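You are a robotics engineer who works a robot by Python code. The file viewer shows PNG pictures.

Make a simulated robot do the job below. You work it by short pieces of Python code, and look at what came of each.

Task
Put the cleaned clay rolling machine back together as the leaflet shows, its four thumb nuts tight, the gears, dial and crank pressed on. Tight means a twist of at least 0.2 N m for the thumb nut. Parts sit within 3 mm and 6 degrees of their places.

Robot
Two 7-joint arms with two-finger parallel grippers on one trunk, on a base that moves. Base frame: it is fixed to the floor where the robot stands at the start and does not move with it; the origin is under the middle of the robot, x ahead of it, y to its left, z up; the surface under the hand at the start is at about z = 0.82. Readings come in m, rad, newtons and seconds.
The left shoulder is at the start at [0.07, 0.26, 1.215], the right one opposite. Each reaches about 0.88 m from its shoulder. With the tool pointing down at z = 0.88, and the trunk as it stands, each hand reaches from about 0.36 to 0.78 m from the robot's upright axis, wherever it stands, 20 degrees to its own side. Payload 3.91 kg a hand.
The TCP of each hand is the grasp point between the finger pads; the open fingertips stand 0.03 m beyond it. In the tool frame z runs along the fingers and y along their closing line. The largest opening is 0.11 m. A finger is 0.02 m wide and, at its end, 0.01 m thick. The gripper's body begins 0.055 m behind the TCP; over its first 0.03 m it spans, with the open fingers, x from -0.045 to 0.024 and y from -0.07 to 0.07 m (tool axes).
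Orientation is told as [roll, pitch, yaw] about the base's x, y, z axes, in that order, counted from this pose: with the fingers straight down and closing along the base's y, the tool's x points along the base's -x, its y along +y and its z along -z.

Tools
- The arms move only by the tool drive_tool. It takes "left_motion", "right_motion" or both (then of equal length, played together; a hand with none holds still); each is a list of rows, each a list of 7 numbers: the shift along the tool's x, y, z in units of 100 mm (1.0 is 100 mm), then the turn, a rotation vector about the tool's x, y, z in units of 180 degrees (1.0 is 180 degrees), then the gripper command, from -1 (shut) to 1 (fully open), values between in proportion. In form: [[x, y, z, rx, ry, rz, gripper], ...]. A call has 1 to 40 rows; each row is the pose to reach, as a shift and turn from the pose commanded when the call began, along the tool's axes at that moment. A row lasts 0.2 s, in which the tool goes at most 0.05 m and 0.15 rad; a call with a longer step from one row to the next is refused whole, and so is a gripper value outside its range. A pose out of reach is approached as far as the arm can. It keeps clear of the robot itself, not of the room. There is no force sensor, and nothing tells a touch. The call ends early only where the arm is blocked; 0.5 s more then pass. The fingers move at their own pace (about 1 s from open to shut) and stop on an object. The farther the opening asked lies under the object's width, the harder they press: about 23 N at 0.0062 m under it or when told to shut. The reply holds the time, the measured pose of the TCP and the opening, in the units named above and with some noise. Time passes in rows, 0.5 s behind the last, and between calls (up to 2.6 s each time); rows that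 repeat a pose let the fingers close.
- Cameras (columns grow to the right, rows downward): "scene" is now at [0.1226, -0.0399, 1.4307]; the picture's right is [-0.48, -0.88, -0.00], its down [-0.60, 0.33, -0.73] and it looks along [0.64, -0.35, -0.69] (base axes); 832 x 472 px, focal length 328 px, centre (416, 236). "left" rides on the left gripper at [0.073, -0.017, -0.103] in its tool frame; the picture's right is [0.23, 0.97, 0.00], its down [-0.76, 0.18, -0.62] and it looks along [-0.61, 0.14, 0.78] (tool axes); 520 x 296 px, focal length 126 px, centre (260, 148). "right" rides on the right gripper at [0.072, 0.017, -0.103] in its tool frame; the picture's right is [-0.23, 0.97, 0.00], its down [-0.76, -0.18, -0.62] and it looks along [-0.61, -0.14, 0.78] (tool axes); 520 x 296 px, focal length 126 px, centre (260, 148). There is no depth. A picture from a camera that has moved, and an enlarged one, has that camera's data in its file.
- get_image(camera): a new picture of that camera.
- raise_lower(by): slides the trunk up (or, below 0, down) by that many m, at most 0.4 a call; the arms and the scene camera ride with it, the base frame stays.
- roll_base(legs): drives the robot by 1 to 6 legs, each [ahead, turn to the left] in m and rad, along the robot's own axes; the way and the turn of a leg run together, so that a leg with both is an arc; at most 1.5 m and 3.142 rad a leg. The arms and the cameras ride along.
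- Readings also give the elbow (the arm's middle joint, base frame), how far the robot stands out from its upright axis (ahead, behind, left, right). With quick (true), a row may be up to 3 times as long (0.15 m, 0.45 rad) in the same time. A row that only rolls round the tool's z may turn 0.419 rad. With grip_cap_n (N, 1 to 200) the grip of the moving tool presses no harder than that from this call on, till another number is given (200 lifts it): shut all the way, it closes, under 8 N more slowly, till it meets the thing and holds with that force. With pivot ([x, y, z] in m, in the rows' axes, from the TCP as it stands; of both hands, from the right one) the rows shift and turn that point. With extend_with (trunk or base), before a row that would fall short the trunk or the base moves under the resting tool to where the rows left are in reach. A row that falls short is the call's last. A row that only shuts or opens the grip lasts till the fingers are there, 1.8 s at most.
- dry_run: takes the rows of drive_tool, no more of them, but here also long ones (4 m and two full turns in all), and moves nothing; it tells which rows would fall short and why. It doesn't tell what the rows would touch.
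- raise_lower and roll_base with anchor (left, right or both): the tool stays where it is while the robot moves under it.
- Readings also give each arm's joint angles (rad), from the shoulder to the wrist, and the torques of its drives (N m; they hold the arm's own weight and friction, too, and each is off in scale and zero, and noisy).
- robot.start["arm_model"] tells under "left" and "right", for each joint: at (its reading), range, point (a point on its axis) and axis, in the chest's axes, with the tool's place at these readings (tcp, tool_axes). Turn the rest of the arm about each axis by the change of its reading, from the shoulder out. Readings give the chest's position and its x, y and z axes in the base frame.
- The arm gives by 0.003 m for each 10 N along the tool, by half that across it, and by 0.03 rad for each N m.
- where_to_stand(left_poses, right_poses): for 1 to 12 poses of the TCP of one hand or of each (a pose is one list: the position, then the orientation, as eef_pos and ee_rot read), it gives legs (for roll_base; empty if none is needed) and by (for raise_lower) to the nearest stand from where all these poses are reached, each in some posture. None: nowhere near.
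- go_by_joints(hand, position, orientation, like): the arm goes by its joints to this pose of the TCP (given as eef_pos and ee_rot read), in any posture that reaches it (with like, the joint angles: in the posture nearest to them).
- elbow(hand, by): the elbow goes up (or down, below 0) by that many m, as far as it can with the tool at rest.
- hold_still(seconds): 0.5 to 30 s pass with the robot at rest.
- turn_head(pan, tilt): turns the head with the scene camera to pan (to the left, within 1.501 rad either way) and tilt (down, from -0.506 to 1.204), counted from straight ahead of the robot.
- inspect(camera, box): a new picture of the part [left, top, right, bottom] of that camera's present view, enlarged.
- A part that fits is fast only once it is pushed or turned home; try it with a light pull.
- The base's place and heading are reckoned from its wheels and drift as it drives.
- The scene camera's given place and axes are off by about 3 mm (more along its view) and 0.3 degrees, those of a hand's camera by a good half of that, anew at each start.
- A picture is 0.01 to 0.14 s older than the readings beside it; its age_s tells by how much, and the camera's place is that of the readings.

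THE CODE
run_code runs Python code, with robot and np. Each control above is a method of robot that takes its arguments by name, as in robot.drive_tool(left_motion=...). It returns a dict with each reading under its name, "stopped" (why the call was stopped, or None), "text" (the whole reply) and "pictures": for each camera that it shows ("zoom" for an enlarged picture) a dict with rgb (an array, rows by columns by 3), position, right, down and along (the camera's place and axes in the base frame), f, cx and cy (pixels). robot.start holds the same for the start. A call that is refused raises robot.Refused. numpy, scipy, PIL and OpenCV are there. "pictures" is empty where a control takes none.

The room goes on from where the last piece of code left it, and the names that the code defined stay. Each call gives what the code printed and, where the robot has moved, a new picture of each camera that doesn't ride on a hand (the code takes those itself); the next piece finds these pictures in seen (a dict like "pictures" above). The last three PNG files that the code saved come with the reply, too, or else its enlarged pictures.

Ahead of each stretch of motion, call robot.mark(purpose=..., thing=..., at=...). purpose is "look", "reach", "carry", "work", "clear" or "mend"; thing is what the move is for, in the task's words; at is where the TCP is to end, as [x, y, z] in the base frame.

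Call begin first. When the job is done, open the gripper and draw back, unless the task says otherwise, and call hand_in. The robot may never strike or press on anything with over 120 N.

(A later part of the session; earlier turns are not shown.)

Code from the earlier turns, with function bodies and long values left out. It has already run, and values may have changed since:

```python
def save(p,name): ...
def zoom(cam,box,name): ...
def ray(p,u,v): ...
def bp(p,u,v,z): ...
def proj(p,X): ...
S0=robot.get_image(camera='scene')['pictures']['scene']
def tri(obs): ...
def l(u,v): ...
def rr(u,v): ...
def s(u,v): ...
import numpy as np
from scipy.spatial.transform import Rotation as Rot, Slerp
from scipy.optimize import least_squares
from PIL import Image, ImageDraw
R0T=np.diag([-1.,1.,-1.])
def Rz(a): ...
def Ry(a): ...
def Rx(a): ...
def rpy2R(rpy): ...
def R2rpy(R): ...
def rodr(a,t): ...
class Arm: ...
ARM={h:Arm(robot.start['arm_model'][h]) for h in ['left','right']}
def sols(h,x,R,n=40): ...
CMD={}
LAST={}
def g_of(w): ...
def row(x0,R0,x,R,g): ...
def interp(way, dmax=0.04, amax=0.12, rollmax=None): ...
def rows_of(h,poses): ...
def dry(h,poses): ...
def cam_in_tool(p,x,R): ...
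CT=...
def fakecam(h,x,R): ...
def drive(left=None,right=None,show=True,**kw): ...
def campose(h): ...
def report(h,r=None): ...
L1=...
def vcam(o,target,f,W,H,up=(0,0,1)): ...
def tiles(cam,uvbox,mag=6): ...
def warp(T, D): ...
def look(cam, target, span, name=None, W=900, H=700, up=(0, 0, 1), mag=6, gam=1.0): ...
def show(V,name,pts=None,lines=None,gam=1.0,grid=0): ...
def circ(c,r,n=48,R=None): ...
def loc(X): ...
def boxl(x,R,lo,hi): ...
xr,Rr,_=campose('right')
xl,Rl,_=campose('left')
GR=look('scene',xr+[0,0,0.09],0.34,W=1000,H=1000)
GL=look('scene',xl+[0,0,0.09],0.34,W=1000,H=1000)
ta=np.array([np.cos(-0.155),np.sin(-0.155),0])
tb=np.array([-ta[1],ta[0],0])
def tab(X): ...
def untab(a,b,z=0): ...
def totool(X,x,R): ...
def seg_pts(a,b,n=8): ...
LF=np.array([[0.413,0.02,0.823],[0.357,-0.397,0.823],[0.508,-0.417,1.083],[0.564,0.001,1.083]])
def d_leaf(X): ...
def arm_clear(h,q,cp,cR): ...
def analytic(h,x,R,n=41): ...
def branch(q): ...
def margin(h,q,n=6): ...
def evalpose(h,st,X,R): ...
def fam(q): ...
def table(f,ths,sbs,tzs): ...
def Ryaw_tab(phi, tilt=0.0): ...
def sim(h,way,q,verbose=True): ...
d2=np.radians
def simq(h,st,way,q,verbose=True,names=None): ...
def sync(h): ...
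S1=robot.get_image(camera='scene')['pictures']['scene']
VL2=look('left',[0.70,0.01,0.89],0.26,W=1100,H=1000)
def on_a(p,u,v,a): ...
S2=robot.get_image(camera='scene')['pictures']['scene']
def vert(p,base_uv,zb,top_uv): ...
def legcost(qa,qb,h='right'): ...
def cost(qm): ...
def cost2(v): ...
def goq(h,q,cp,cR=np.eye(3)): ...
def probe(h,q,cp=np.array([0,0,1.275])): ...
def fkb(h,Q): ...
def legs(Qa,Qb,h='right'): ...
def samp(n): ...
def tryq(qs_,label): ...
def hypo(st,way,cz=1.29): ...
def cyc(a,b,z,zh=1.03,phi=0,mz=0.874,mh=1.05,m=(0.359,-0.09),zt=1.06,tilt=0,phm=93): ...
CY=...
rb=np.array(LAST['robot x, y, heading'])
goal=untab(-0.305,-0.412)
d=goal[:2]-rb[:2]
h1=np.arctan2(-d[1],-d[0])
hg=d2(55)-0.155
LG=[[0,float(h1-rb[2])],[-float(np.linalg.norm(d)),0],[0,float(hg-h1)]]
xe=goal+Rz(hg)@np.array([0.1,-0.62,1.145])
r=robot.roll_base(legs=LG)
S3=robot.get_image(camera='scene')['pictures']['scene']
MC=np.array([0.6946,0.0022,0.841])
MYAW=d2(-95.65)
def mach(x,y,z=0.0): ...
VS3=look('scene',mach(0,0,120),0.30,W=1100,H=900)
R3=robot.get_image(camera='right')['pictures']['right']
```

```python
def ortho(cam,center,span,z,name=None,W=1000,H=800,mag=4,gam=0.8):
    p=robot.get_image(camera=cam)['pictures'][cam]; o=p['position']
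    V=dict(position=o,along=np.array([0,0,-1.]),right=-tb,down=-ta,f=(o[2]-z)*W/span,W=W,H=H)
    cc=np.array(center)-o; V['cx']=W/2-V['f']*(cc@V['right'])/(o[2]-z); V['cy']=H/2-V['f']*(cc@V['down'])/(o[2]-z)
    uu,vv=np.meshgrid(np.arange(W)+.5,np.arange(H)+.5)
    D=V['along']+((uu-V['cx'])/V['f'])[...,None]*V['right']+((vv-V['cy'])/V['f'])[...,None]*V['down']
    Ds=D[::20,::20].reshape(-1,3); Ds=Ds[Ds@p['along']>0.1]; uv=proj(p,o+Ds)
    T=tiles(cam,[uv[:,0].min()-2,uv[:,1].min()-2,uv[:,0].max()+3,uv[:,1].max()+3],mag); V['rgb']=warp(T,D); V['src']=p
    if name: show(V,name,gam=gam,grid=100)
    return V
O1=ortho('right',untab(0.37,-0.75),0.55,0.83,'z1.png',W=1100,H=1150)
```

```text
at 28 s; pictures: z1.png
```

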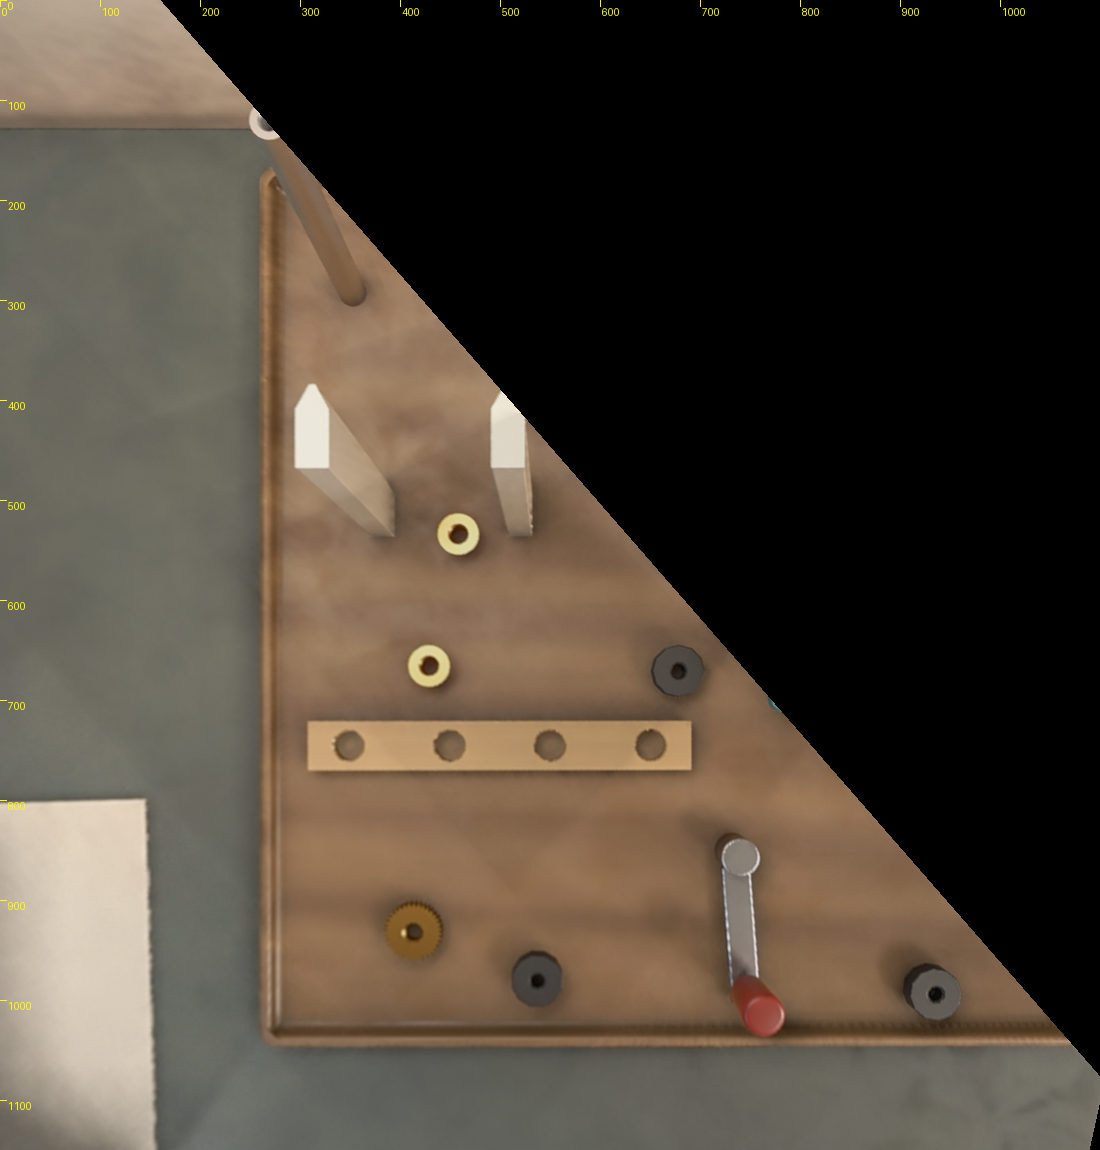

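```python
lib4=r'''
def sd_box(P,lo,hi):
    d=np.maximum(np.array(lo)-P,P-np.array(hi)); return np.linalg.norm(np.maximum(d,0),axis=1)+np.minimum(d.max(1),0)
def sd_cap(P,a,b,r):
    a=np.array(a);b=np.array(b); t=np.clip((P-a)@(b-a)/((b-a)@(b-a)+1e-12),0,1); return np.linalg.norm(P-a-t[:,None]*(b-a),axis=1)-r
def grip_sd(P,w,h='right'):
    s=1 if h=='right' else -1; A=P.copy(); A[:,1]=np.abs(A[:,1]); D={}
    D['tip']=sd_box(A,(-.010,w/2,0.006),(.010,w/2+.010,.030)); D['finger']=sd_box(A,(-.013,w/2,-.058),(.013,w/2+.015,.008))
    D['body']=sd_box(P,(-.024,-.056,-.102),(.024,.056,-.055)); D['bump']=sd_box(P,(-.046,-.02,-.102),(-.02,.02,-.058))
    d=np.c_[np.hypot(P[:,0],P[:,1])-.038,np.abs(P[:,2]+.13)-.03]; D['ring']=np.linalg.norm(np.maximum(d,0),axis=1)+np.minimum(d.max(1),0)
    D['drum']=np.linalg.norm(P-[0,0,-.19],axis=1)-.06
    D['cam']=np.linalg.norm(P-[.078,s*.018,-.108],axis=1)-.023; D['brk']=sd_cap(P,(.034,s*.008,-.132),(.07,s*.016,-.112),.011)
    return D
def col(c,z0,z1,r,step=0.004):
    z=np.linspace(z0,z1-min(r,0.003),max(2,int((z1-z0)/step))); return np.c_[np.tile(np.array(c)[:2],(len(z),1)),z,np.full(len(z),r)]
def ringpts(c,z0,z1,r,n=12):
    return np.vstack([col(np.array(c)[:2]+(r-0.001)*np.array([np.cos(t),np.sin(t)]),z0,z1,0.001,0.006) for t in np.linspace(0,2*np.pi,n,endpoint=False)])
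def clearance(x,R,w,OBS,skip=(),h='right'):
    best=(1,None,None)
    for n,O in OBS.items():
        if n in skip or np.linalg.norm(O[:,:3]-x,axis=1).min()>0.3: continue
        for k,d in grip_sd((O[:,:3]-x)@R,w,h).items():
            m=(d-O[:,3]).min()
            if m<best[0]: best=(round(float(m),4),n,k)
    return best
'''
open('lib4.py','w').write(lib4); exec(lib4)
OBS={}
for n,(x,y) in dict(rBL=(-54,37),rBR=(54,37),rFL=(-54,-37),rFR=(54,-37)).items(): OBS[n]=col(mach(x,y),0.841,0.993,0.003)
OBS['leaf']=np.array([np.r_[LF[0]+(LF[1]-LF[0])*s+(LF[3]-LF[0])*t,0.002] for s in np.linspace(0,1,43) for t in np.r_[np.linspace(0,.8,9),np.linspace(.85,1,5)]])
TR=dict(t1=(.519,-.654),t2=(.5193,-.7046),t3=(.5197,-.755),t4=(.520,-.8055))
for n,v in TR.items(): OBS[n]=ringpts(untab(*v),0.826,0.955,0.007,8)
OBS['r1']=np.vstack([ringpts(untab(.519,-.891),0.84,0.963,0.012),col(untab(.519,-.891),0.96,0.989,0.004)]); OBS['r2']=np.vstack([ringpts(untab(.52,-.9726),0.84,0.963,0.012),col(untab(.52,-.9726),0.96,1.005,0.004)])
for n,b in (('s1',-0.669),('s2',-0.740)): OBS[n]=np.vstack([col(untab(a,b+db),0.826,0.953,0.001,0.006) for a,db in [(.394,-.006),(.394,0),(.394,.006),(.405,-.006),(.405,.006),(.416,-.006),(.416,.006),(.426,0)]])
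for n,v in dict(b1=(.4606,-.7584),b2=(.392,-.709),b3=(.3264,-.6947),b4=(.465,-.805)).items(): OBS[n]=ringpts(untab(*v),0.826,0.84,0.010)
OBS['wall']=np.array([np.r_[untab(0.603,b,z),0.0] for b in np.arange(-1.2,0.1,0.02) for z in np.arange(0.82,1.4,0.02)])
def tcp_for(point,R,depth):  # TCP so that 'point' lies on the tool axis, 'depth' beyond the TCP
    return np.array(point)-R[:,2]*depth
for hn,hx in (('L',-14),('R',14)):
    res=[]
    for phi in range(-180,180,10):
        for tl in (-8,-4,0,4,8,12):
            R=Ryaw_tab(d2(phi),d2(tl)); res.append((clearance(tcp_for(mach(hx,25,4),R,0.028),R,0.028,OBS),phi,tl))
    for tl in (-8,-4,0,4,8,12): print(hn,tl,sorted([r for r in res if r[2]==tl],key=lambda r:-r[0][0])[:4])
for bn,v in dict(b1=(.4606,-.7584),b2=(.392,-.709),b3=(.3264,-.6947),b4=(.465,-.805)).items():
    for tl in (-8,0,8):
        res=[]
        for phi in range(-180,180,10):
            R=Ryaw_tab(d2(phi),d2(tl)); res.append((clearance(tcp_for(untab(*v,0.836),R,0.028),R,0.030,OBS,skip=(bn,)),phi))
        print(bn,tl,sorted(res,key=lambda r:-r[0][0])[:4])
```

```text
L -8 [((0.0081, 'rBR', 'bump'), 130, -8), ((0.0055, 'rBR', 'body'), 60, -8), ((0.0046, 'rFL', 'body'), 30, -8), ((0.0035, 'rBL', 'body'), 140, -8)]
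L -4 [((0.0095, 'rBL', 'ring'), 60, -4), ((0.0075, 'rBL', 'brk'), 120, -4), ((0.0058, 'rFL', 'body'), 30, -4), ((0.0054, 'rBR', 'body'), 50, -4)]
L 0 [((0.0008, 'rBL', 'ring'), -150, 0), ((0.0008, 'rBL', 'ring'), -140, 0), ((0.0008, 'rBL', 'ring'), 30, 0), ((0.0008, 'rBL', 'ring'), 40, 0)]
L 4 [((0.0058, 'rFL', 'body'), -150, 4), ((0.0028, 'rBR', 'cam'), -50, 4), ((0.0019, 'rBL', 'body'), -160, 4), ((0.0019, 'rBL', 'bump'), -140, 4)]
L 8 [((0.0071, 'rBR', 'brk'), -50, 8), ((0.0051, 'rFR', 'cam'), -100, 8), ((0.0046, 'rFL', 'body'), -150, 8), ((0.0041, 'rBL', 'bump'), -90, 8)]
L 12 [((0.0046, 'rFL', 'body'), -150, 12), ((0.0035, 'rFL', 'body'), -170, 12), ((0.0027, 'rBR', 'body'), -140, 12), ((0.0023, 'rBR', 'ring'), -50, 12)]
R -8 [((0.0057, 'rBR', 'body'), -10, -8), ((0.0025, 'rBL', 'bump'), -100, -8), ((0.0022, 'rFR', 'body'), -20, -8), ((0.0021, 'rBL', 'bump'), -90, -8)]
R -4 [((0.0094, 'rBR', 'ring'), -90, -4), ((0.0088, 'rBR', 'ring'), -100, -4), ((0.0069, 'rBR', 'brk'), -80, -4), ((0.0057, 'rBR', 'body'), -20, -4)]
R 0 [((0.0008, 'rBR', 'ring'), -110, 0), ((0.0008, 'rBR', 'ring'), -100, 0), ((0.0008, 'rBR', 'ring'), -90, 0), ((0.0008, 'rBR', 'ring'), -80, 0)]
R 4 [((0.0057, 'rBR', 'body'), 60, 4), ((0.0038, 'rBR', 'bump'), 70, 4), ((-0.0002, 'rBR', 'body'), 50, 4), ((-0.0003, 'rBR', 'body'), 170, 4)]
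R 8 [((0.009, 'rBR', 'bump'), 60, 8), ((0.0058, 'rBR', 'body'), 50, 8), ((0.0057, 'rBR', 'body'), 170, 8), ((0.0052, 'rBR', 'bump'), 110, 8)]
R 12 [((0.0052, 'rBR', 'body'), -180, 12), ((0.0044, 'rBL', 'body'), 50, 12), ((0.0023, 'rBL', 'ring'), 110, 12), ((0.0022, 'rFR', 'body'), 160, 12)]
b1 -8 [((0.0017, 't3', 'body'), 150), ((0.0, 't3', 'bump'), -150), ((-0.0002, 't3', 'body'), -140), ((-0.0034, 't3', 'bump'), 160)]
b1 0 [((0.0061, 't3', 'bump'), 150), ((0.0041, 's1', 'cam'), 140), ((0.0022, 't3', 'bump'), 160), ((0.0014, 's2', 'cam'), -170)]
b1 8 [((0.0034, 't3', 'ring'), 30), ((0.0026, 't3', 'ring'), -10), ((0.0025, 't3', 'ring'), 10), ((0.0017, 't4', 'body'), 20)]
b2 -8 [((-0.0095, 's2', 'body'), 0), ((-0.0111, 's1', 'bump'), -120), ((-0.012, 's1', 'body'), -80), ((-0.013, 's1', 'bump'), -90)]
b2 0 [((-0.0075, 's1', 'bump'), -70), ((-0.0076, 's1', 'body'), -60), ((-0.0097, 's2', 'body'), 70), ((-0.0108, 's2', 'bump'), 110)]
b2 8 [((-0.0079, 's2', 'bump'), 90), ((-0.0086, 's2', 'bump'), 80), ((-0.0095, 's2', 'body'), -180), ((-0.01, 's2', 'bump'), 70)]
b3 -8 [((0.0214, 's2', 'cam'), -40), ((0.02, 's2', 'body'), 70), ((0.0168, 's1', 'cam'), 10), ((0.0164, 's2', 'body'), 80)]
b3 0 [((0.0233, 's1', 'bump'), -160), ((0.0232, 's1', 'bump'), 160), ((0.023, 's1', 'bump'), -170), ((0.0212, 's2', 'body'), -120)]
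b3 8 [((0.0357, 's1', 'bump'), -160), ((0.0354, 's1', 'bump'), -170), ((0.033, 's1', 'bump'), -180), ((0.0307, 's1', 'bump'), 160)]
b4 -8 [((0.011, 's2', 'bump'), -50), ((0.0102, 's2', 'bump'), -30), ((0.0097, 'b1', 'tip'), -20), ((0.0091, 't4', 'body'), -60)]
b4 0 [((0.0106, 'b1', 'tip'), -10), ((0.0089, 't4', 'bump'), -140), ((0.0078, 't4', 'cam'), 30), ((0.0075, 't3', 'body'), -20)]
b4 8 [((0.0145, 'b1', 'tip'), -130), ((0.011, 't4', 'bump'), -140), ((0.0105, 'b1', 'tip'), -160), ((0.0096, 's2', 'body'), -170)]
at 28 s; pictures: none, as the robot has not moved
```

```python
def model_lines(x,R,s):
    Ls=boxl(x,R,(-.024,-.056,-.102),(.024,.056,-.055))+boxl(x,R,(-.046,-.02,-.102),(-.02,.02,-.058))
    for z,r in ((-.102,.032),(-.112,.032),(-.122,.036),(-.135,.036)): Ls.append(circ(x+R@[0,0,z],r,R=R))
    Ls.append([x+R@[.034,s*.008,-.132],x+R@[.07,s*.016,-.112]])
    return Ls
a=dict(GL); show(GL,'z1.png',lines=model_lines(xl,Rl,-1),gam=0.55); Image.open('z1.png').crop((250,330,750,700)).resize((1000,740)).save('z1.png')
show(GR,'z2.png',lines=model_lines(xr,Rr,1),gam=0.55); Image.open('z2.png').crop((300,350,800,720)).resize((1000,740)).save('z2.png')
from matplotlib.path import Path
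```

```text
Traceback (most recent call last):
  File "code44", line 9, in <module>
    from matplotlib.path import Path
ModuleNotFoundError: No module named 'matplotlib'
at 28 s; pictures: z1.png, z2.png
```

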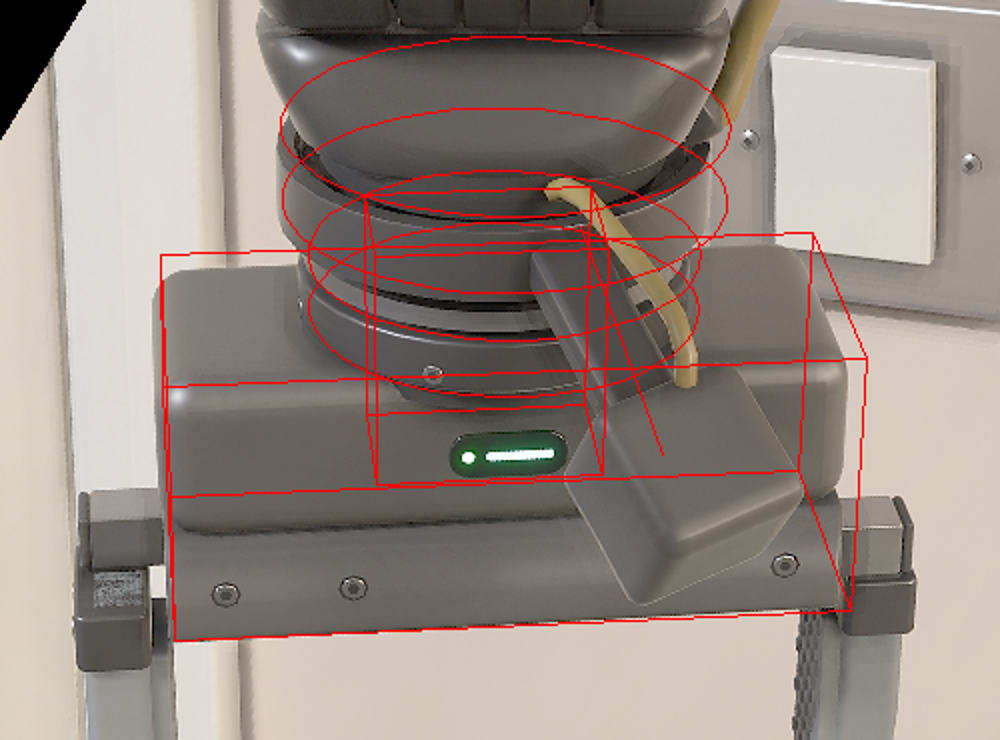

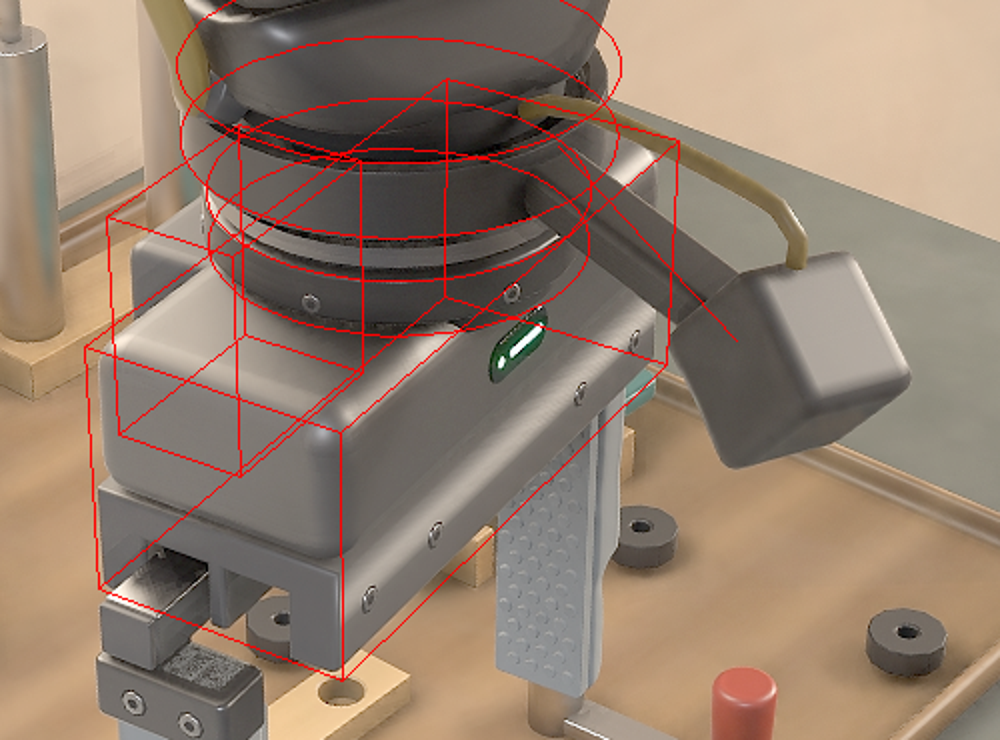

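```python
_g=open('lib4.py').read().replace("np.hypot(P[:,0],P[:,1])-.038,np.abs(P[:,2]+.13)-.03]; D['ring']=np.linalg.norm(np.maximum(d,0),axis=1)+np.minimum(d.max(1),0)","np.hypot(P[:,0],P[:,1])-.037,np.abs(P[:,2]+.138)-.022]; D['ring']=np.minimum(np.linalg.norm(np.maximum(d,0),axis=1)+np.minimum(d.max(1),0),np.maximum(np.hypot(P[:,0],P[:,1])-.033,np.abs(P[:,2]+.11)-.013))").replace("(.034,s*.008,-.132),(.07,s*.016,-.112),.011","(.034,s*.008,-.124),(.07,s*.016,-.108),.010")
open('lib4.py','w').write(_g); exec(_g)
mk=Image.new('L',(520,296),0); d=ImageDraw.Draw(mk)
d.polygon([(115,170),(140,144),(160,148),(360,178),(390,220),(440,296),(25,296)],fill=1); d.polygon([(155,152),(203,103),(215,105),(215,128),(193,158)],fill=1); d.polygon([(298,142),(304,126),(315,127),(350,174),(308,177)],fill=1)
MASKL=np.array(mk)
CP=np.array([0.0192,-0.2075,1.265]); CR=Rz(0.7965)
key=np.array([mach(x,y,z) for x in (-54,54) for y in (-37,37) for z in (10,60,110,151,185)]+[mach(x,y,z) for x in (-14,14) for y in (-15,25) for z in (0,20,60,130,200)])
def visible(c):
    uv=proj(c,key); ok=(uv[:,0]>3)&(uv[:,0]<517)&(uv[:,1]>2)&(uv[:,1]<293)&((key-c['position'])@c['along']>0)
    ok[ok]&=MASKL[uv[ok,1].astype(int),uv[ok,0].astype(int)]==0; return ok.mean()
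qL=np.array(LAST['left_joint angles']); out=[]
for az in (150,160,170):
 for dist in (0.25,0.28,0.31):
  for zc in (0.98,1.02):
   cpos=MC+Rz(d2(az)-0.155)@np.array([dist,0,0]); cpos[2]=zc
   for dyaw in (-15,0,15,30,45):
    for pit in (-10,0,10,20,30):
     for roll in (0,45,90,135,180,-45,-90,-135):
      R=Rz(d2(az-180+dyaw)-0.155)@Ry(d2(pit))@np.array([[0,0,1],[0,-1,0],[1,0,0.]])@Rz(d2(roll))
      x=cpos-R@CT['left'][0]; c=fakecam('left',x,R)
      if visible(c)<1: continue
      ms=[]
      for cz in (1.23,1.29):
        cp=np.r_[CP[:2],cz]; Qs=[q for q in analytic('left',CR.T@(x-cp),CR.T@R,n=15) if q[1]<1.5 and q[2]<0]
        ms.append(max([(margin('left',q,7),tuple(q)) for q in Qs],default=(-1,None)))
      m=min(k[0] for k in ms)
      if m>0.08: out.append((m,az,dist,zc,dyaw,pit,roll,x,R,ms[0][1]))
print(len(out))
for dist in (0.25,0.28,0.31):
  for o in sorted([o for o in out if o[2]==dist],key=lambda o:-o[0])[:8]:
    print(np.round(o[0],2),o[1:7],np.round(tab(o[7]),3),np.round(o[9],2),clearance(o[7],o[8],0.11,OBS,h='left'))
```

```text
154
0.46 (160, 0.25, 1.02, 15, 20, -45) [ 0.177 -0.088  0.948] [ 1.17  0.07 -1.72  1.56  0.   -0.52 -1.05] (-0.0076, 'leaf', 'finger')
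0.42 (150, 0.25, 0.98, 15, 10, -45) [ 0.193 -0.063  0.923] [ 0.98  0.07 -1.52  1.29  0.   -0.04 -1.35] (0.0148, 'leaf', 'finger')
0.41 (170, 0.25, 1.02, -15, 20, 135) [ 0.215 -0.048  1.022] [ 1.38  0.04 -1.68  1.26 -0.21  0.1   2.16] (0.0174, 'leaf', 'finger')
0.41 (170, 0.25, 0.98, -15, 10, 135) [ 0.213 -0.047  1.001] [ 1.26  0.05 -1.68  1.22  0.    0.18  2.07] (0.0225, 'leaf', 'finger')
0.41 (170, 0.25, 1.02, -15, 10, 90) [ 0.208 -0.034  0.985] [ 1.03  0.03 -1.21  1.16 -0.41  0.17  2.46] (0.0618, 'rFL', 'tip')
0.41 (160, 0.25, 1.02, 0, 0, 0) [ 0.19  -0.068  0.947] [ 1.01  0.07 -1.63  1.24  0.21  0.16 -2.07] (0.0033, 'leaf', 'finger')
0.41 (160, 0.25, 0.98, 15, 10, -45) [ 0.188 -0.089  0.923] [ 0.96  0.05 -1.63  1.42  0.21 -0.34 -1.35] (-0.0092, 'leaf', 'finger')
0.41 (170, 0.25, 1.02, 0, 0, 0) [ 0.187 -0.094  0.947] [ 0.86  0.06 -1.49  1.39  0.21 -0.1  -2.28] (-0.0085, 'leaf', 'finger')
0.56 (150, 0.28, 1.02, 15, 20, -45) [ 0.156 -0.045  0.948] [ 1.11  0.19 -1.53  1.51 -0.21 -0.22 -1.19] (0.0208, 'leaf', 'finger')
0.54 (160, 0.28, 1.02, 15, 20, -45) [ 0.149 -0.077  0.948] [ 1.15  0.15 -1.7   1.65  0.   -0.54 -1.09] (-0.0017, 'leaf', 'finger')
0.53 (150, 0.28, 1.02, 15, 20, -90) [ 0.172 -0.059  1.001] [ 1.26  0.15 -1.6   1.55 -0.21 -0.27 -0.23] (0.0422, 'leaf', 'finger')
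0.53 (160, 0.28, 1.02, 0, 30, -90) [ 0.138 -0.109  0.983] [ 1.32  0.13 -1.62  1.68 -0.41 -0.34 -0.11] (-0.0055, 'leaf', 'tip')
0.52 (150, 0.28, 0.98, 0, 30, -90) [ 0.14  -0.074  0.943] [ 1.27  0.15 -1.63  1.47 -0.41 -0.01 -0.33] (0.0194, 'leaf', 'finger')
0.52 (160, 0.28, 1.02, 15, 10, -45) [ 0.16  -0.078  0.963] [ 1.05  0.14 -1.67  1.61  0.21 -0.44 -1.28] (-0.0093, 'leaf', 'finger')
0.52 (160, 0.28, 0.98, 0, 30, -90) [ 0.138 -0.109  0.943] [ 1.18  0.13 -1.57  1.62 -0.41 -0.35 -0.26] (-0.0054, 'leaf', 'finger')
0.51 (170, 0.28, 0.98, -15, 10, 135) [ 0.184 -0.042  1.001] [ 1.25  0.14 -1.68  1.35  0.    0.13  2.05] (0.022, 'leaf', 'tip')
0.63 (150, 0.31, 1.02, 15, 20, -45) [ 0.13  -0.03   0.948] [ 1.1   0.27 -1.53  1.58 -0.21 -0.21 -1.19] (0.0325, 'leaf', 'finger')
0.63 (150, 0.31, 1.02, 15, 0, -90) [ 0.147 -0.045  1.037] [ 1.16  0.25 -1.64  1.62  0.21 -0.13 -0.41] (0.0647, 'leaf', 'finger')
0.62 (160, 0.31, 0.98, 0, 20, -90) [ 0.115 -0.1    0.961] [ 1.11  0.24 -1.57  1.73 -0.21 -0.31 -0.39] (0.001, 'leaf', 'tip')
0.62 (150, 0.31, 1.02, 0, 30, -90) [ 0.114 -0.059  0.983] [ 1.36  0.24 -1.65  1.61 -0.41 -0.01 -0.23] (0.03, 'leaf', 'tip')
0.62 (160, 0.31, 1.02, 15, 20, -45) [ 0.12  -0.067  0.948] [ 1.12  0.23 -1.68  1.74  0.   -0.56 -1.13] (0.0012, 'leaf', 'tip')
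0.62 (150, 0.31, 1.02, 15, 10, -45) [ 0.141 -0.033  0.963] [ 1.06  0.25 -1.55  1.54  0.   -0.11 -1.26] (0.0304, 'leaf', 'tip')
0.61 (170, 0.31, 1.02, -15, 10, 135) [ 0.154 -0.037  1.041] [ 1.21  0.24 -1.46  1.52 -0.21  0.05  1.99] (0.0375, 'leaf', 'tip')
0.61 (150, 0.31, 1.02, 15, 20, -90) [ 0.146 -0.044  1.001] [ 1.26  0.23 -1.6   1.63 -0.21 -0.27 -0.24] (0.0553, 'leaf', 'tip')
at 28 s; pictures: none, as the robot has not moved
```

```python
out=[]
for cm in ((-105,-255),(-113,-275)):
  for zc in (0.99,1.02):
   cpos=mach(*cm); cpos[2]=zc
   for dyaw in range(-30,50,10):
    for pit in range(-30,50,10):
     for roll in range(-180,180,15):
      R=Rz(d2(-19+dyaw)-0.155)@Ry(d2(pit))@np.array([[0,0,1],[0,-1,0],[1,0,0.]])@Rz(d2(roll))
      x=cpos-R@CT['left'][0]; c=fakecam('left',x,R)
      if visible(c)<1: continue
      cl=clearance(x,R,0.11,{'leaf':OBS['leaf']},h='left')[0]
      if cl<0.03: continue
      Pn=np.array([np.r_[mach(-54,-37)[:2]+0.10*np.array([np.cos(t),np.sin(t)]),z,0] for t in np.linspace(0,6.28,24) for z in (1.06,1.09,1.12)])
      cl2=clearance(x,R,0.11,{'sweep':Pn},h='left')[0]
      if cl2<0.035: continue
      ms=[]
      for cz in (1.23,1.29):
        cp=np.r_[CP[:2],cz]; Qs=[q for q in analytic('left',CR.T@(x-cp),CR.T@R,n=15) if q[1]<1.5 and q[2]<0]
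        ms.append(max([(margin('left',q,7),tuple(q)) for q in Qs],default=(-1,None)))
      m=min(k[0] for k in ms)
      if m>0.2: out.append((m,cm,zc,dyaw,pit,roll,x,R,ms[0][1],cl,cl2))
print(len(out))
for o in sorted(out,key=lambda o:o[8][6])[:25]: print(np.round(o[0],2),o[1:6],np.round(tab(o[6]),3),np.round(o[8],2),o[9:])
```

```text
35
0.31 ((-113, -275), 1.02, 40, -20, 30) [0.159 0.059 0.988] [ 0.94  0.01 -1.8   1.11  1.04 -0.23 -2.7 ] (0.0974, 0.081)
0.3 ((-105, -255), 0.99, -10, 0, 60) [ 0.191 -0.014  0.939] [ 1.18 -0.02 -2.07  0.85  0.62  0.48 -2.61] (0.0959, 0.0542)
0.32 ((-105, -255), 0.99, -10, 0, 45) [ 0.183 -0.027  0.926] [ 1.11  0.03 -1.88  0.95  0.41  0.5  -2.58] (0.0689, 0.0751)
0.39 ((-105, -255), 1.02, -10, 0, 45) [ 0.183 -0.027  0.956] [ 1.18  0.06 -1.9   1.05  0.41  0.43 -2.55] (0.0605, 0.0452)
0.28 ((-113, -275), 0.99, 20, -20, 45) [0.171 0.037 0.965] [ 1.03 -0.02 -2.05  0.9   1.04  0.   -2.53] (0.1037, 0.0753)
0.37 ((-105, -255), 0.99, -10, 0, 30) [ 0.175 -0.043  0.918] [ 1.03  0.07 -1.7   1.04  0.21  0.49 -2.53] (0.0415, 0.0955)
0.43 ((-105, -255), 1.02, -10, 0, 30) [ 0.175 -0.043  0.948] [ 1.09  0.1  -1.71  1.14  0.21  0.42 -2.49] (0.0333, 0.0655)
0.36 ((-113, -275), 0.99, -10, -10, 30) [ 0.164 -0.041  0.937] [ 0.99  0.07 -1.71  1.01  0.41  0.59 -2.46] (0.0323, 0.0773)
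0.46 ((-113, -275), 1.02, 0, 0, 45) [ 0.164 -0.001  0.956] [ 1.26  0.11 -2.1   1.2   0.62  0.14 -2.46] (0.0747, 0.0546)
0.37 ((-113, -275), 0.99, -10, 0, 45) [ 0.163 -0.02   0.926] [ 1.18  0.05 -2.09  1.    0.62  0.43 -2.43] (0.0651, 0.0781)
0.4 ((-105, -255), 1.02, 0, 0, 45) [ 0.184 -0.008  0.956] [ 1.25  0.05 -2.11  1.11  0.62  0.15 -2.42] (0.0748, 0.0496)
0.51 ((-113, -275), 1.02, 0, 0, 30) [ 0.158 -0.018  0.948] [ 1.13  0.17 -1.86  1.28  0.41  0.18 -2.41] (0.0477, 0.0737)
0.42 ((-113, -275), 1.02, -10, 0, 45) [ 0.163 -0.02   0.956] [ 1.26  0.08 -2.11  1.1   0.62  0.36 -2.4 ] (0.0566, 0.05)
0.45 ((-105, -255), 1.02, 0, 0, 30) [ 0.178 -0.025  0.948] [ 1.14  0.11 -1.86  1.2   0.41  0.19 -2.38] (0.0479, 0.0689)
0.43 ((-113, -275), 0.99, -10, 0, 30) [ 0.154 -0.036  0.918] [ 1.1   0.11 -1.89  1.11  0.41  0.44 -2.38] (0.0376, 0.098)
0.5 ((-113, -275), 1.02, 10, 0, 30) [0.159 0.    0.948] [ 1.21  0.14 -2.06  1.31  0.62 -0.08 -2.31] (0.0631, 0.0801)
0.36 ((-113, -275), 0.99, -20, -20, 120) [ 0.168 -0.006  1.046] [ 1.05  0.05 -1.42  0.94  0.21  0.89  2.28] (0.0935, 0.0366)
0.46 ((-113, -275), 0.99, 0, 40, 120) [0.165 0.032 0.94 ] [ 1.34  0.1  -1.56  1.17 -0.62  0.03  2.32] (0.1053, 0.0581)
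0.46 ((-113, -275), 0.99, -10, 20, 90) [0.168 0.015 0.939] [ 1.08  0.1  -1.22  1.05 -0.62  0.26  2.38] (0.115, 0.0582)
0.39 ((-113, -275), 0.99, 0, -20, 90) [0.174 0.031 1.009] [ 0.86  0.06 -1.12  1.03  0.    0.61  2.41] (0.1233, 0.0354)
0.38 ((-105, -255), 0.99, -10, 10, 90) [0.195 0.004 0.955] [ 1.08  0.04 -1.29  0.96 -0.41  0.43  2.43] (0.1089, 0.0353)
0.46 ((-113, -275), 0.99, -10, 10, 90) [0.175 0.011 0.955] [ 1.06  0.11 -1.29  1.06 -0.41  0.4   2.44] (0.1107, 0.0397)
0.44 ((-113, -275), 1.02, 0, -20, 90) [0.174 0.031 1.039] [ 0.89  0.09 -1.12  1.12  0.    0.54  2.45] (0.1233, 0.0354)
0.31 ((-113, -275), 0.99, 0, -30, 90) [0.17  0.032 1.027] [ 0.84  0.01 -1.15  0.94  0.21  0.78  2.51] (0.122, 0.049)
0.3 ((-113, -275), 1.02, 10, -30, 60) [0.175 0.031 1.027] [ 0.68 -0.08 -0.74  1.05 -0.21  0.6   2.55] (0.1117, 0.0548)
at 28 s; pictures: none, as the robot has not moved
```

```python
lib5=r'''
def _mix(a,b,t):
    return (a[0]+(b[0]-a[0])*t,a[1]@Rot.from_rotvec(Rot.from_matrix(a[1].T@b[1]).as_rotvec()*t).as_matrix(),a[2]+(b[2]-a[2])*t)
def _len(a,b,v,w): return max(np.linalg.norm(b[0]-a[0])/v,np.linalg.norm(Rot.from_matrix(a[1].T@b[1]).as_rotvec())/w,1e-6)
def smooth(way,v=0.042,w=0.135,rad=0.03,ramp=2.0,n=None):
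    # polyline with rounded corners and eased ends -> rows
    D=[way[0]]
    for i in range(1,len(way)-1):
        la=np.linalg.norm(way[i][0]-way[i-1][0]); lb=np.linalg.norm(way[i+1][0]-way[i][0]); r=rad[i-1] if hasattr(rad,'__len__') else rad
        A=_mix(way[i],way[i-1],min(0.5,r/max(la,1e-6))); B=_mix(way[i],way[i+1],min(0.5,r/max(lb,1e-6)))
        for t in np.linspace(0,1,7): D.append(_mix(_mix(A,way[i],t),_mix(way[i],B,t),t))
    D.append(way[-1])
    s=np.r_[0,np.cumsum([_len(a,b,v,w) for a,b in zip(D[:-1],D[1:])])]; L=s[-1]
    N=max(2,int(np.ceil(L+ramp))); N=max(N,n or 0)
    k=np.arange(N)+0.5; sp=np.minimum(1,np.minimum(k,N-k)/max(ramp,1e-6)); u=np.cumsum(sp)/sp.sum()*L
    out=[]
    for x in u:
        i=min(len(D)-2,np.searchsorted(s,x,'right')-1); out.append(_mix(D[i],D[i+1],min(1,(x-s[i])/(s[i+1]-s[i]))))
    return out
'''
open('lib5.py','w').write(lib5); exec(lib5)
def path_clear(h,P,skip=(),every=1):
    return min((clearance(x,R,(g+1)*0.055,OBS,skip,h)+(i,) for i,(x,R,g) in enumerate(P) if i%every==0),key=lambda c:c[0])
cpos=mach(-105,-255); cpos[2]=1.012
RO=Rz(d2(-19)-0.155)@np.array([[0,0,1],[0,-1,0],[1,0,0.]])@Rz(d2(30)); XO=cpos-RO@CT['left'][0]; print(visible(fakecam('left',XO,RO)),tab(XO))
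PL=smooth([CMD['left'],(XO,RO,1)]); print(len(PL),dry('left',PL),path_clear('left',PL))
qq=np.array(LAST['left_joint angles'])
for x,R,g in PL: qq,e=ARM['left'].ik(CR.T@(x-CP),CR.T@R,qq,marg=0); print(np.round(qq,2),round(e,3))
b3=bp(O1,429,666,0.839); print(tab(b3),tab(bp(O1,458.5,534,0.839)))
print([(phi,clearance(tcp_for(b3-[0,0,.003],Ryaw_tab(d2(phi),d2(7)),0.028),Ryaw_tab(d2(phi),d2(7)),0.034,OBS,skip=('b3',))) for phi in range(-120,130,15)])
```

```text
1.0 [ 0.1784 -0.0249  0.9403]
16 every row is in reach (0.0489, 'leaf', 'finger', 15)
[ 2.27 -0.09 -2.54  1.21 -0.76  0.85 -2.96] 0.0
[ 2.23 -0.05 -2.47  1.23 -0.74  0.82 -2.9 ] 0.0
[ 2.18  0.01 -2.38  1.25 -0.7   0.76 -2.81] 0.0
[ 2.11  0.07 -2.29  1.28 -0.66  0.7  -2.73] 0.0
[ 2.04  0.13 -2.22  1.32 -0.6   0.63 -2.66] 0.0
[ 1.96  0.17 -2.15  1.35 -0.54  0.55 -2.6 ] 0.0
[ 1.87  0.21 -2.08  1.37 -0.47  0.48 -2.55] 0.0
[ 1.78  0.24 -2.03  1.39 -0.39  0.41 -2.51] 0.0
[ 1.68  0.26 -1.98  1.4  -0.31  0.34 -2.49] 0.0
[ 1.57  0.26 -1.94  1.4  -0.21  0.29 -2.48] 0.0
[ 1.46  0.26 -1.89  1.38 -0.11  0.25 -2.48] 0.0
[ 1.35  0.24 -1.85  1.34 -0.    0.22 -2.49] 0.0
[ 1.23  0.2  -1.81  1.28  0.1   0.22 -2.51] 0.0
[ 1.12  0.15 -1.77  1.19  0.21  0.25 -2.52] 0.0
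[ 1.03  0.1  -1.73  1.11  0.29  0.29 -2.52] 0.0
[ 1.    0.08 -1.72  1.07  0.32  0.31 -2.52] 0.0
[ 0.3242 -0.6908  0.839 ] [ 0.3888 -0.7052  0.839 ]
[(-120, (0.025, 's2', 'body')), (-105, (0.02, 's1', 'body')), (-90, (0.013, 's1', 'body')), (-75, (0.0145, 's1', 'body')), (-60, (0.0113, 's1', 'body')), (-45, (0.0035, 's1', 'body')), (-30, (-0.0117, 's2', 'cam')), (-15, (-0.013, 's2', 'cam')), (0, (0.003, 's2', 'cam')), (15, (-0.0105, 's1', 'cam')), (30, (-0.0138, 's1', 'cam')), (45, (0.0037, 's1', 'cam')), (60, (0.0091, 's1', 'body')), (75, (0.0048, 's1', 'body')), (90, (0.0128, 's1', 'body')), (105, (0.0145, 's1', 'body')), (120, (0.0135, 's1', 'body'))]
at 28 s; pictures: scene
```

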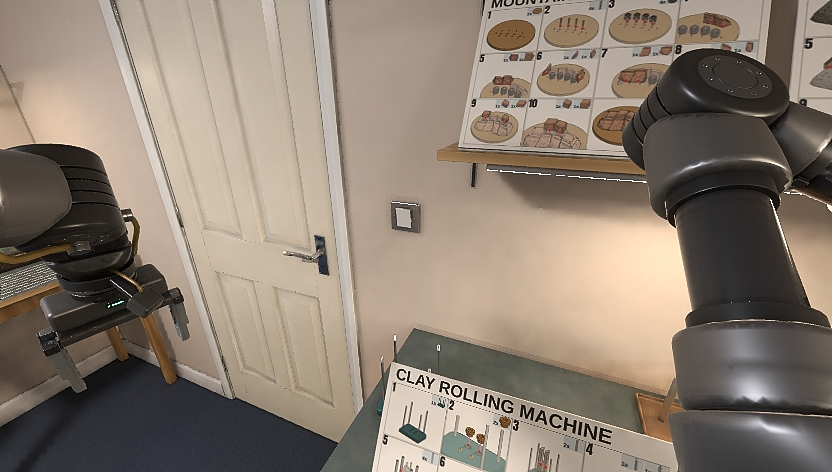

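```python
sh=-0.0025*ta+0.004*tb
for n in OBS:
    if n[0] in 'tbs' or n in ('r1','r2'): OBS[n][:,:3]+=sh
RB=Ryaw_tab(d2(105),d2(7)); XB=tcp_for(b3-[0,0,.003],RB,0.028)
hov=XB+[0,0,0.085]
mid=(hov+[0,0,0.10],_mix(CMD['right'],(hov,RB,0),0.85)[1],g_of(0.045))
PR=smooth([CMD['right'],mid,(hov,RB,g_of(0.036))],rad=0.05); PL=smooth([CMD['left'],(XO,RO,1)],n=len(PR))
print(len(PR),path_clear('right',PR,skip=('b3',)))
t=robot.dry_run(left_motion=rows_of('left',PL),right_motion=rows_of('right',PR))['text']; print(t)
if 'every' in t and path_clear('right',PR,skip=('b3',))[0]>0.012:
    robot.mark(purpose='reach',thing='first bushing',at=[float(k) for k in hov])
    drive(left=PL,right=PR)
    VO=look('left',mach(0,0,90),0.24,W=1000,H=1000); show(VO,'z1.png',pts=[mach(x,y,z) for x in (-54,54) for y in (-37,37) for z in (0,151)]+[mach(x,25,0) for x in (-14,14)],gam=0.7,grid=100)
    O2=ortho('right',untab(0.40,-0.80),0.36,0.839,'z2.png',W=1080,H=1000)
```

```text
21 (0.0357, 's1', 'finger', 19)
every row is in reach
left t 32.7 cmd [0.5524 0.1029 0.9403] read-cmd [ 1.1959  1.2217 -0.4801] cam-cmd [-0.1724  0.3376  0.7771] rot mrad [-2.7 -3.   3.2] w 0.1101
   q [ 0.995  0.075 -1.716  1.07   0.319  0.311 -2.524] tau [19.68 -3.4   7.32  3.71  1.66  0.69 -0.01] chest [0.0198, -0.2061, 1.2658]
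right t 32.7 cmd [ 0.5933 -0.5742  0.9488] read-cmd [ 0.1901  2.5694 -0.3913] cam-cmd [-1.122   2.5477 -0.4246] rot mrad [ 2.2  1.8 -2.4] w 0.0363
   q [ 1.782  0.695  1.852  2.005  1.016 -0.07  -1.976] tau [10.59 -4.73 -7.56  0.91 -0.05 -0.16  0.1 ] chest [0.0198, -0.2061, 1.2658]
at 33 s; pictures: scene, z1.png, z2.png
```

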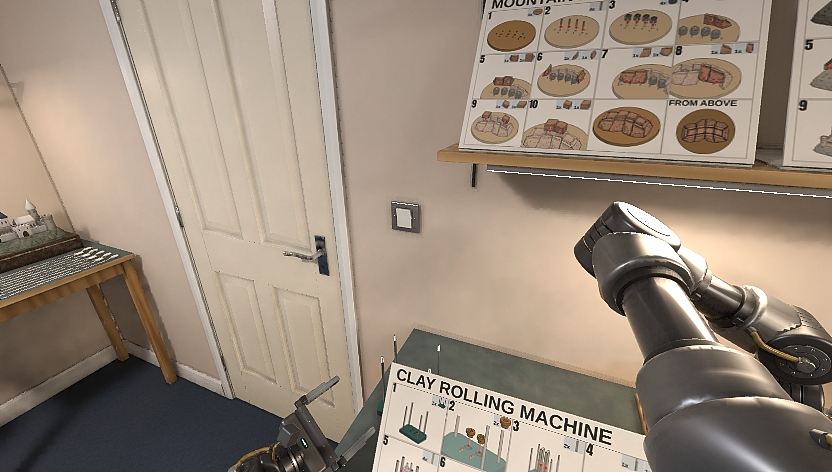

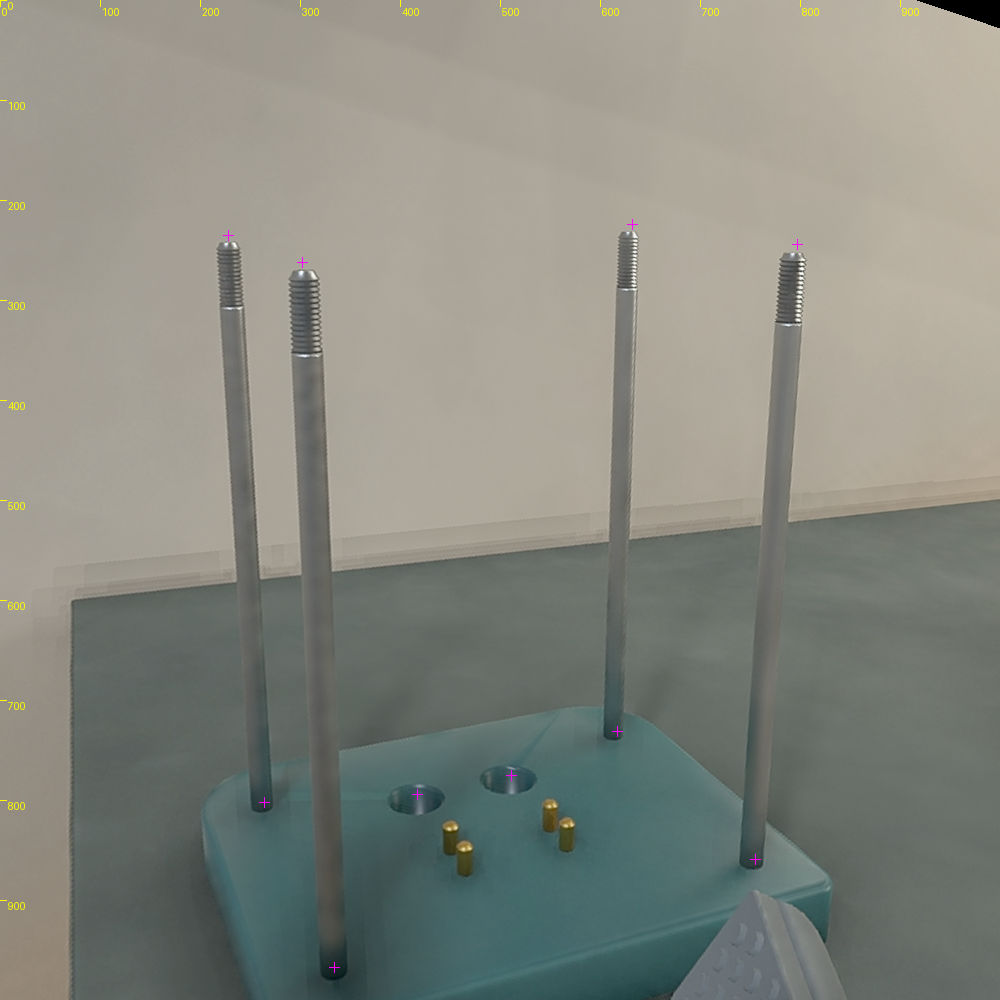

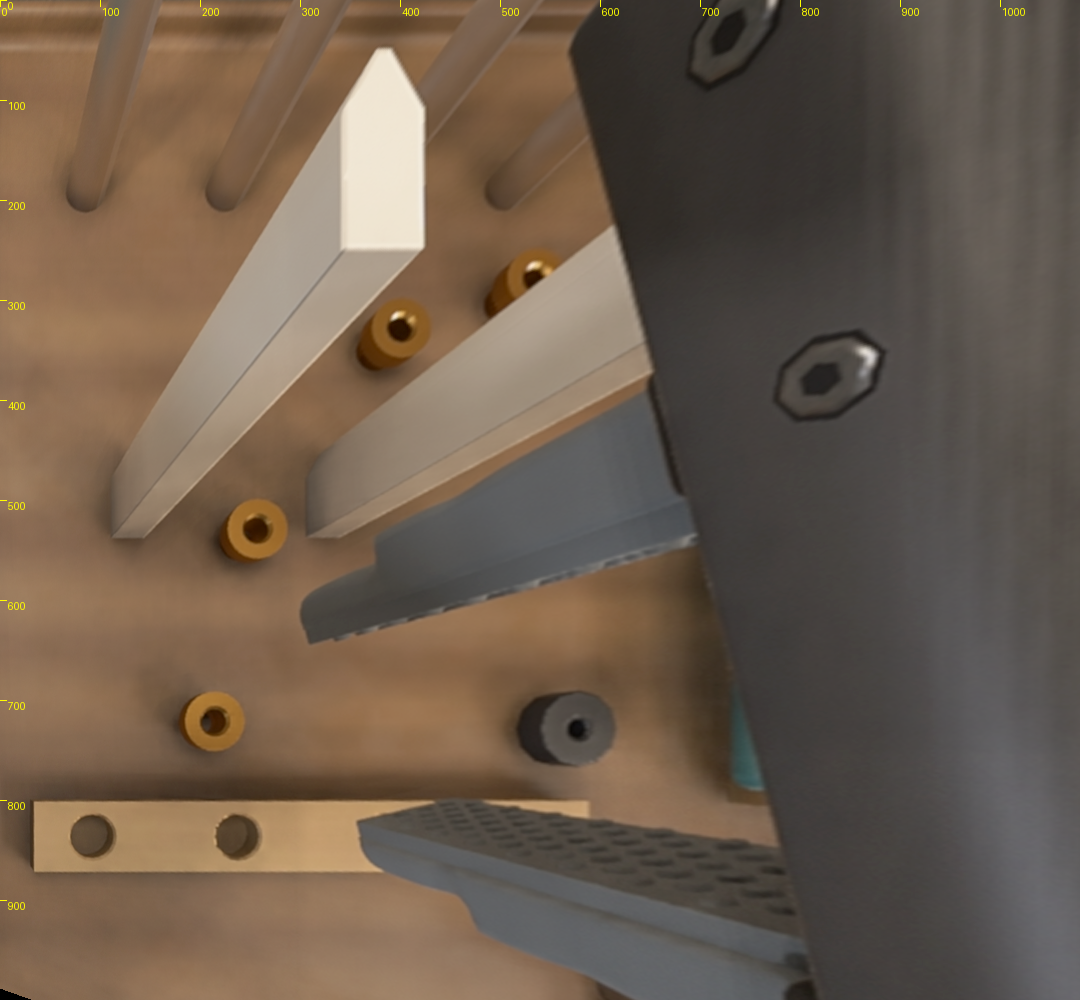

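```python
def handview(depth=0.03,span=0.07,W=900,H=700,h='right',off=(0,0)):
    x,R,p=campose(h); V=look(h,x+R@np.array([off[0],off[1],depth]),span,W=W,H=H,up=-R[:,2]); V['x']=x; V['R']=R; return V
def fing_lines(x,R,w):
    return boxl(x,R,(-.01,w/2,0.0),(.01,w/2+.01,.03))+boxl(x,R,(-.01,-w/2-.01,0.0),(.01,-w/2,.03))
H1=handview(0.02,0.075,1100,800); show(H1,'z1.png',lines=fing_lines(H1['x'],H1['R'],0.0362),gam=0.6,grid=100)
B1=look('right',untab(0.36,-0.72,0.835),0.16,W=1100,H=800,up=-tb); show(B1,'z2.png',gam=0.8,grid=100)
for n,uv1,uv2 in [('b3',(429,666),(214,721)),('b2',(458.5,534),(257,529)),('n4',(678.5,671),(577.5,729)),('s1corner',(295,467),(341,249)),('s1c2',(329,467),(424,248))]:
    X,e=tri([(O1,*uv1),(O2,*uv2)]); print(n,tab(X),np.round(e,4))
```

```text
b3 [ 0.3252 -0.6909  0.84  ] [0.0011 0.0011]
b2 [ 0.3892 -0.7052  0.8402] [0.0007 0.0007]
n4 [ 0.3227 -0.8129  0.8386] [0.001 0.001]
s1corner [ 0.3912 -0.6594  0.9516] [0. 0.]
s1c2 [ 0.3911 -0.6715  0.9518] [0. 0.]
at 33 s; pictures: z1.png, z2.png
```

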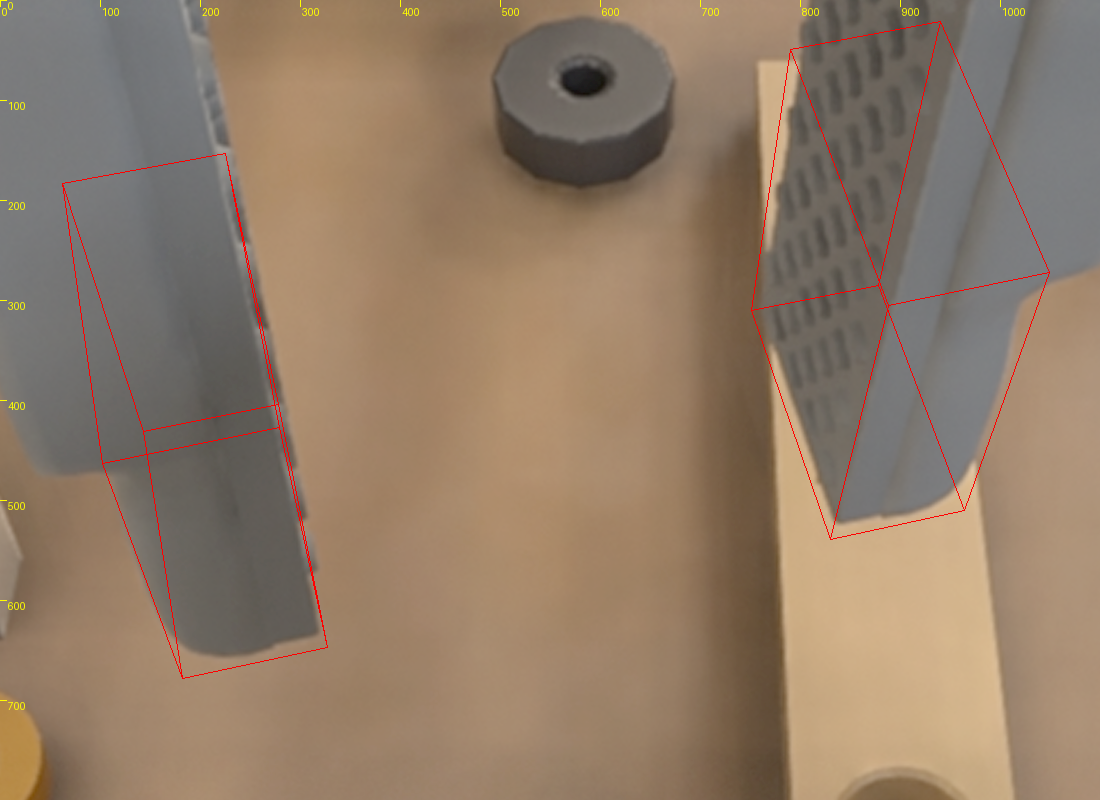

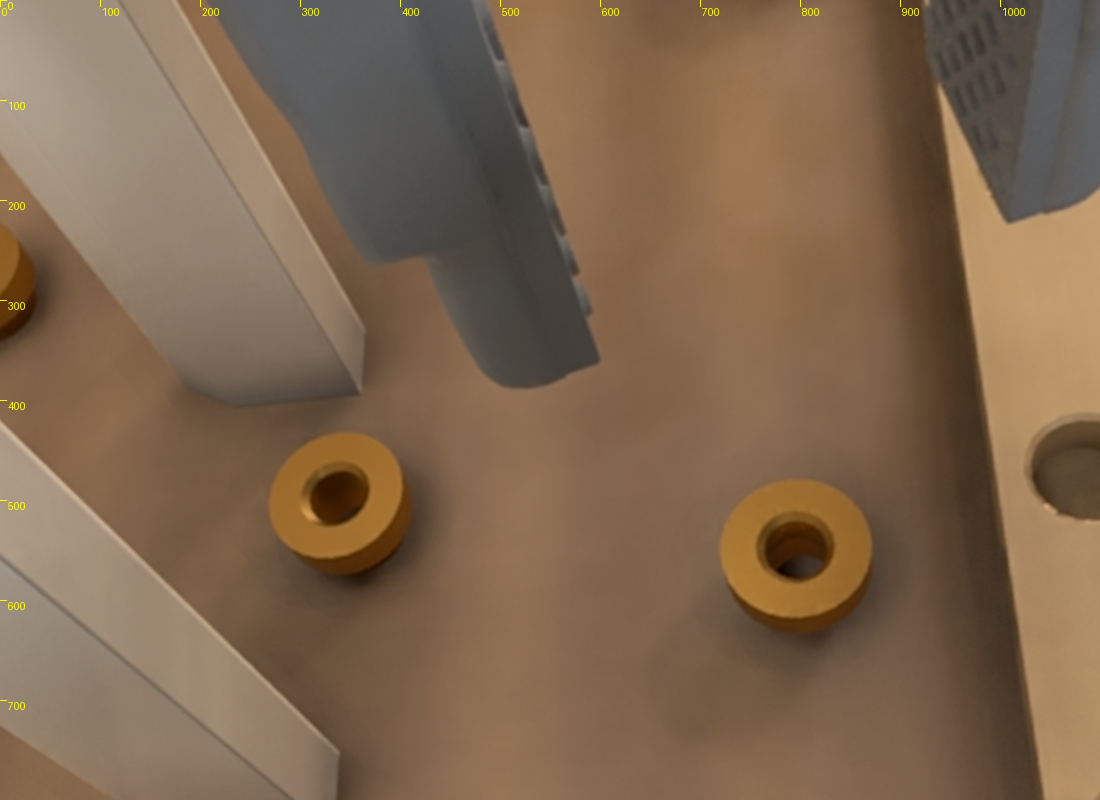

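```python
xs=np.array([0.5318,-0.5713,1.146]); Rs=Rot.from_matrix(np.array([[0.7111,-0.7031,-0.0023],[-0.7031,-0.7111,-0.0026],[0.0002,0.0035,-1.]])).as_matrix()
cs=np.mean([[0.0196,-0.207],[0.0198,-0.2061]],0); print(LAST['chest axes'], S3['position'])
for hd in (0.796,0.798):
    xi=np.r_[cs,0]+Rz(hd)@np.array([0.1,-0.62,1.145]); Ri=Rz(hd+1.57)@R0T
    xt=xi+Ri@Rs.T@(CMD['right'][0]-xs); Rt=Ri@Rs.T@CMD['right'][1]
    x,R,_=campose('right'); print(hd,(x-xt)*1e3,Rot.from_matrix(R@Rt.T).as_rotvec()*1e3)
# machine fit from observer
obs=[((-54,37,'t'),(228,241)),((-54,-37,'t'),(304,269)),((54,37,'t'),(628,231.5)),((54,-37,'t'),(793,253)),((-54,37,0),(262,806)),((-54,-37,0),(333.5,971)),((54,37,0),(613,735)),((54,-37,0),(751.5,863)),((-14,25,0),(416,799)),((14,25,0),(508.5,779.5))]
def res(v):
    out=[]
    for (x,y,z),uv in obs:
        X=np.array(v[:3])+Rz(v[3])@np.array([x,y,v[4] if z=='t' else z])*1e-3; out+=list(proj(VO,X)-uv)
    return out
f=least_squares(res,[*MC,MYAW,151],x_scale=[1e-3,1e-3,1e-3,1e-2,1]); print(f.x,np.degrees(f.x[3]),np.round(f.fun,1))
for uv in [(450,821),(465,841),(550,799),(567,817)]:
    pass
```

```text
[[0.6994, 0.7147, -0.0003], [-0.7147, 0.6994, 0.0001], [0.0002, 0.0002, 1.0]] [ 0.1445 -0.1491  1.5121]
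0.796 [-2.473  -0.6975  0.4396] [-0.3919  4.0646 -6.4994]
0.798 [-3.2006 -1.8481  0.4396] [-0.396   4.0643 -8.4994]
[  0.6964   0.0021   0.8391  -1.6629 151.4982] -95.278856004526 [-0.5  1.  -1.5  1.5  0.3 -1.2 -0.4 -1.6  1.1  0.9  1.2  0.5  0.4  0.1 -0.3 -0.6 -0.  -0.4  0.4 -0.7]
at 33 s; pictures: none, as the robot has not moved
```

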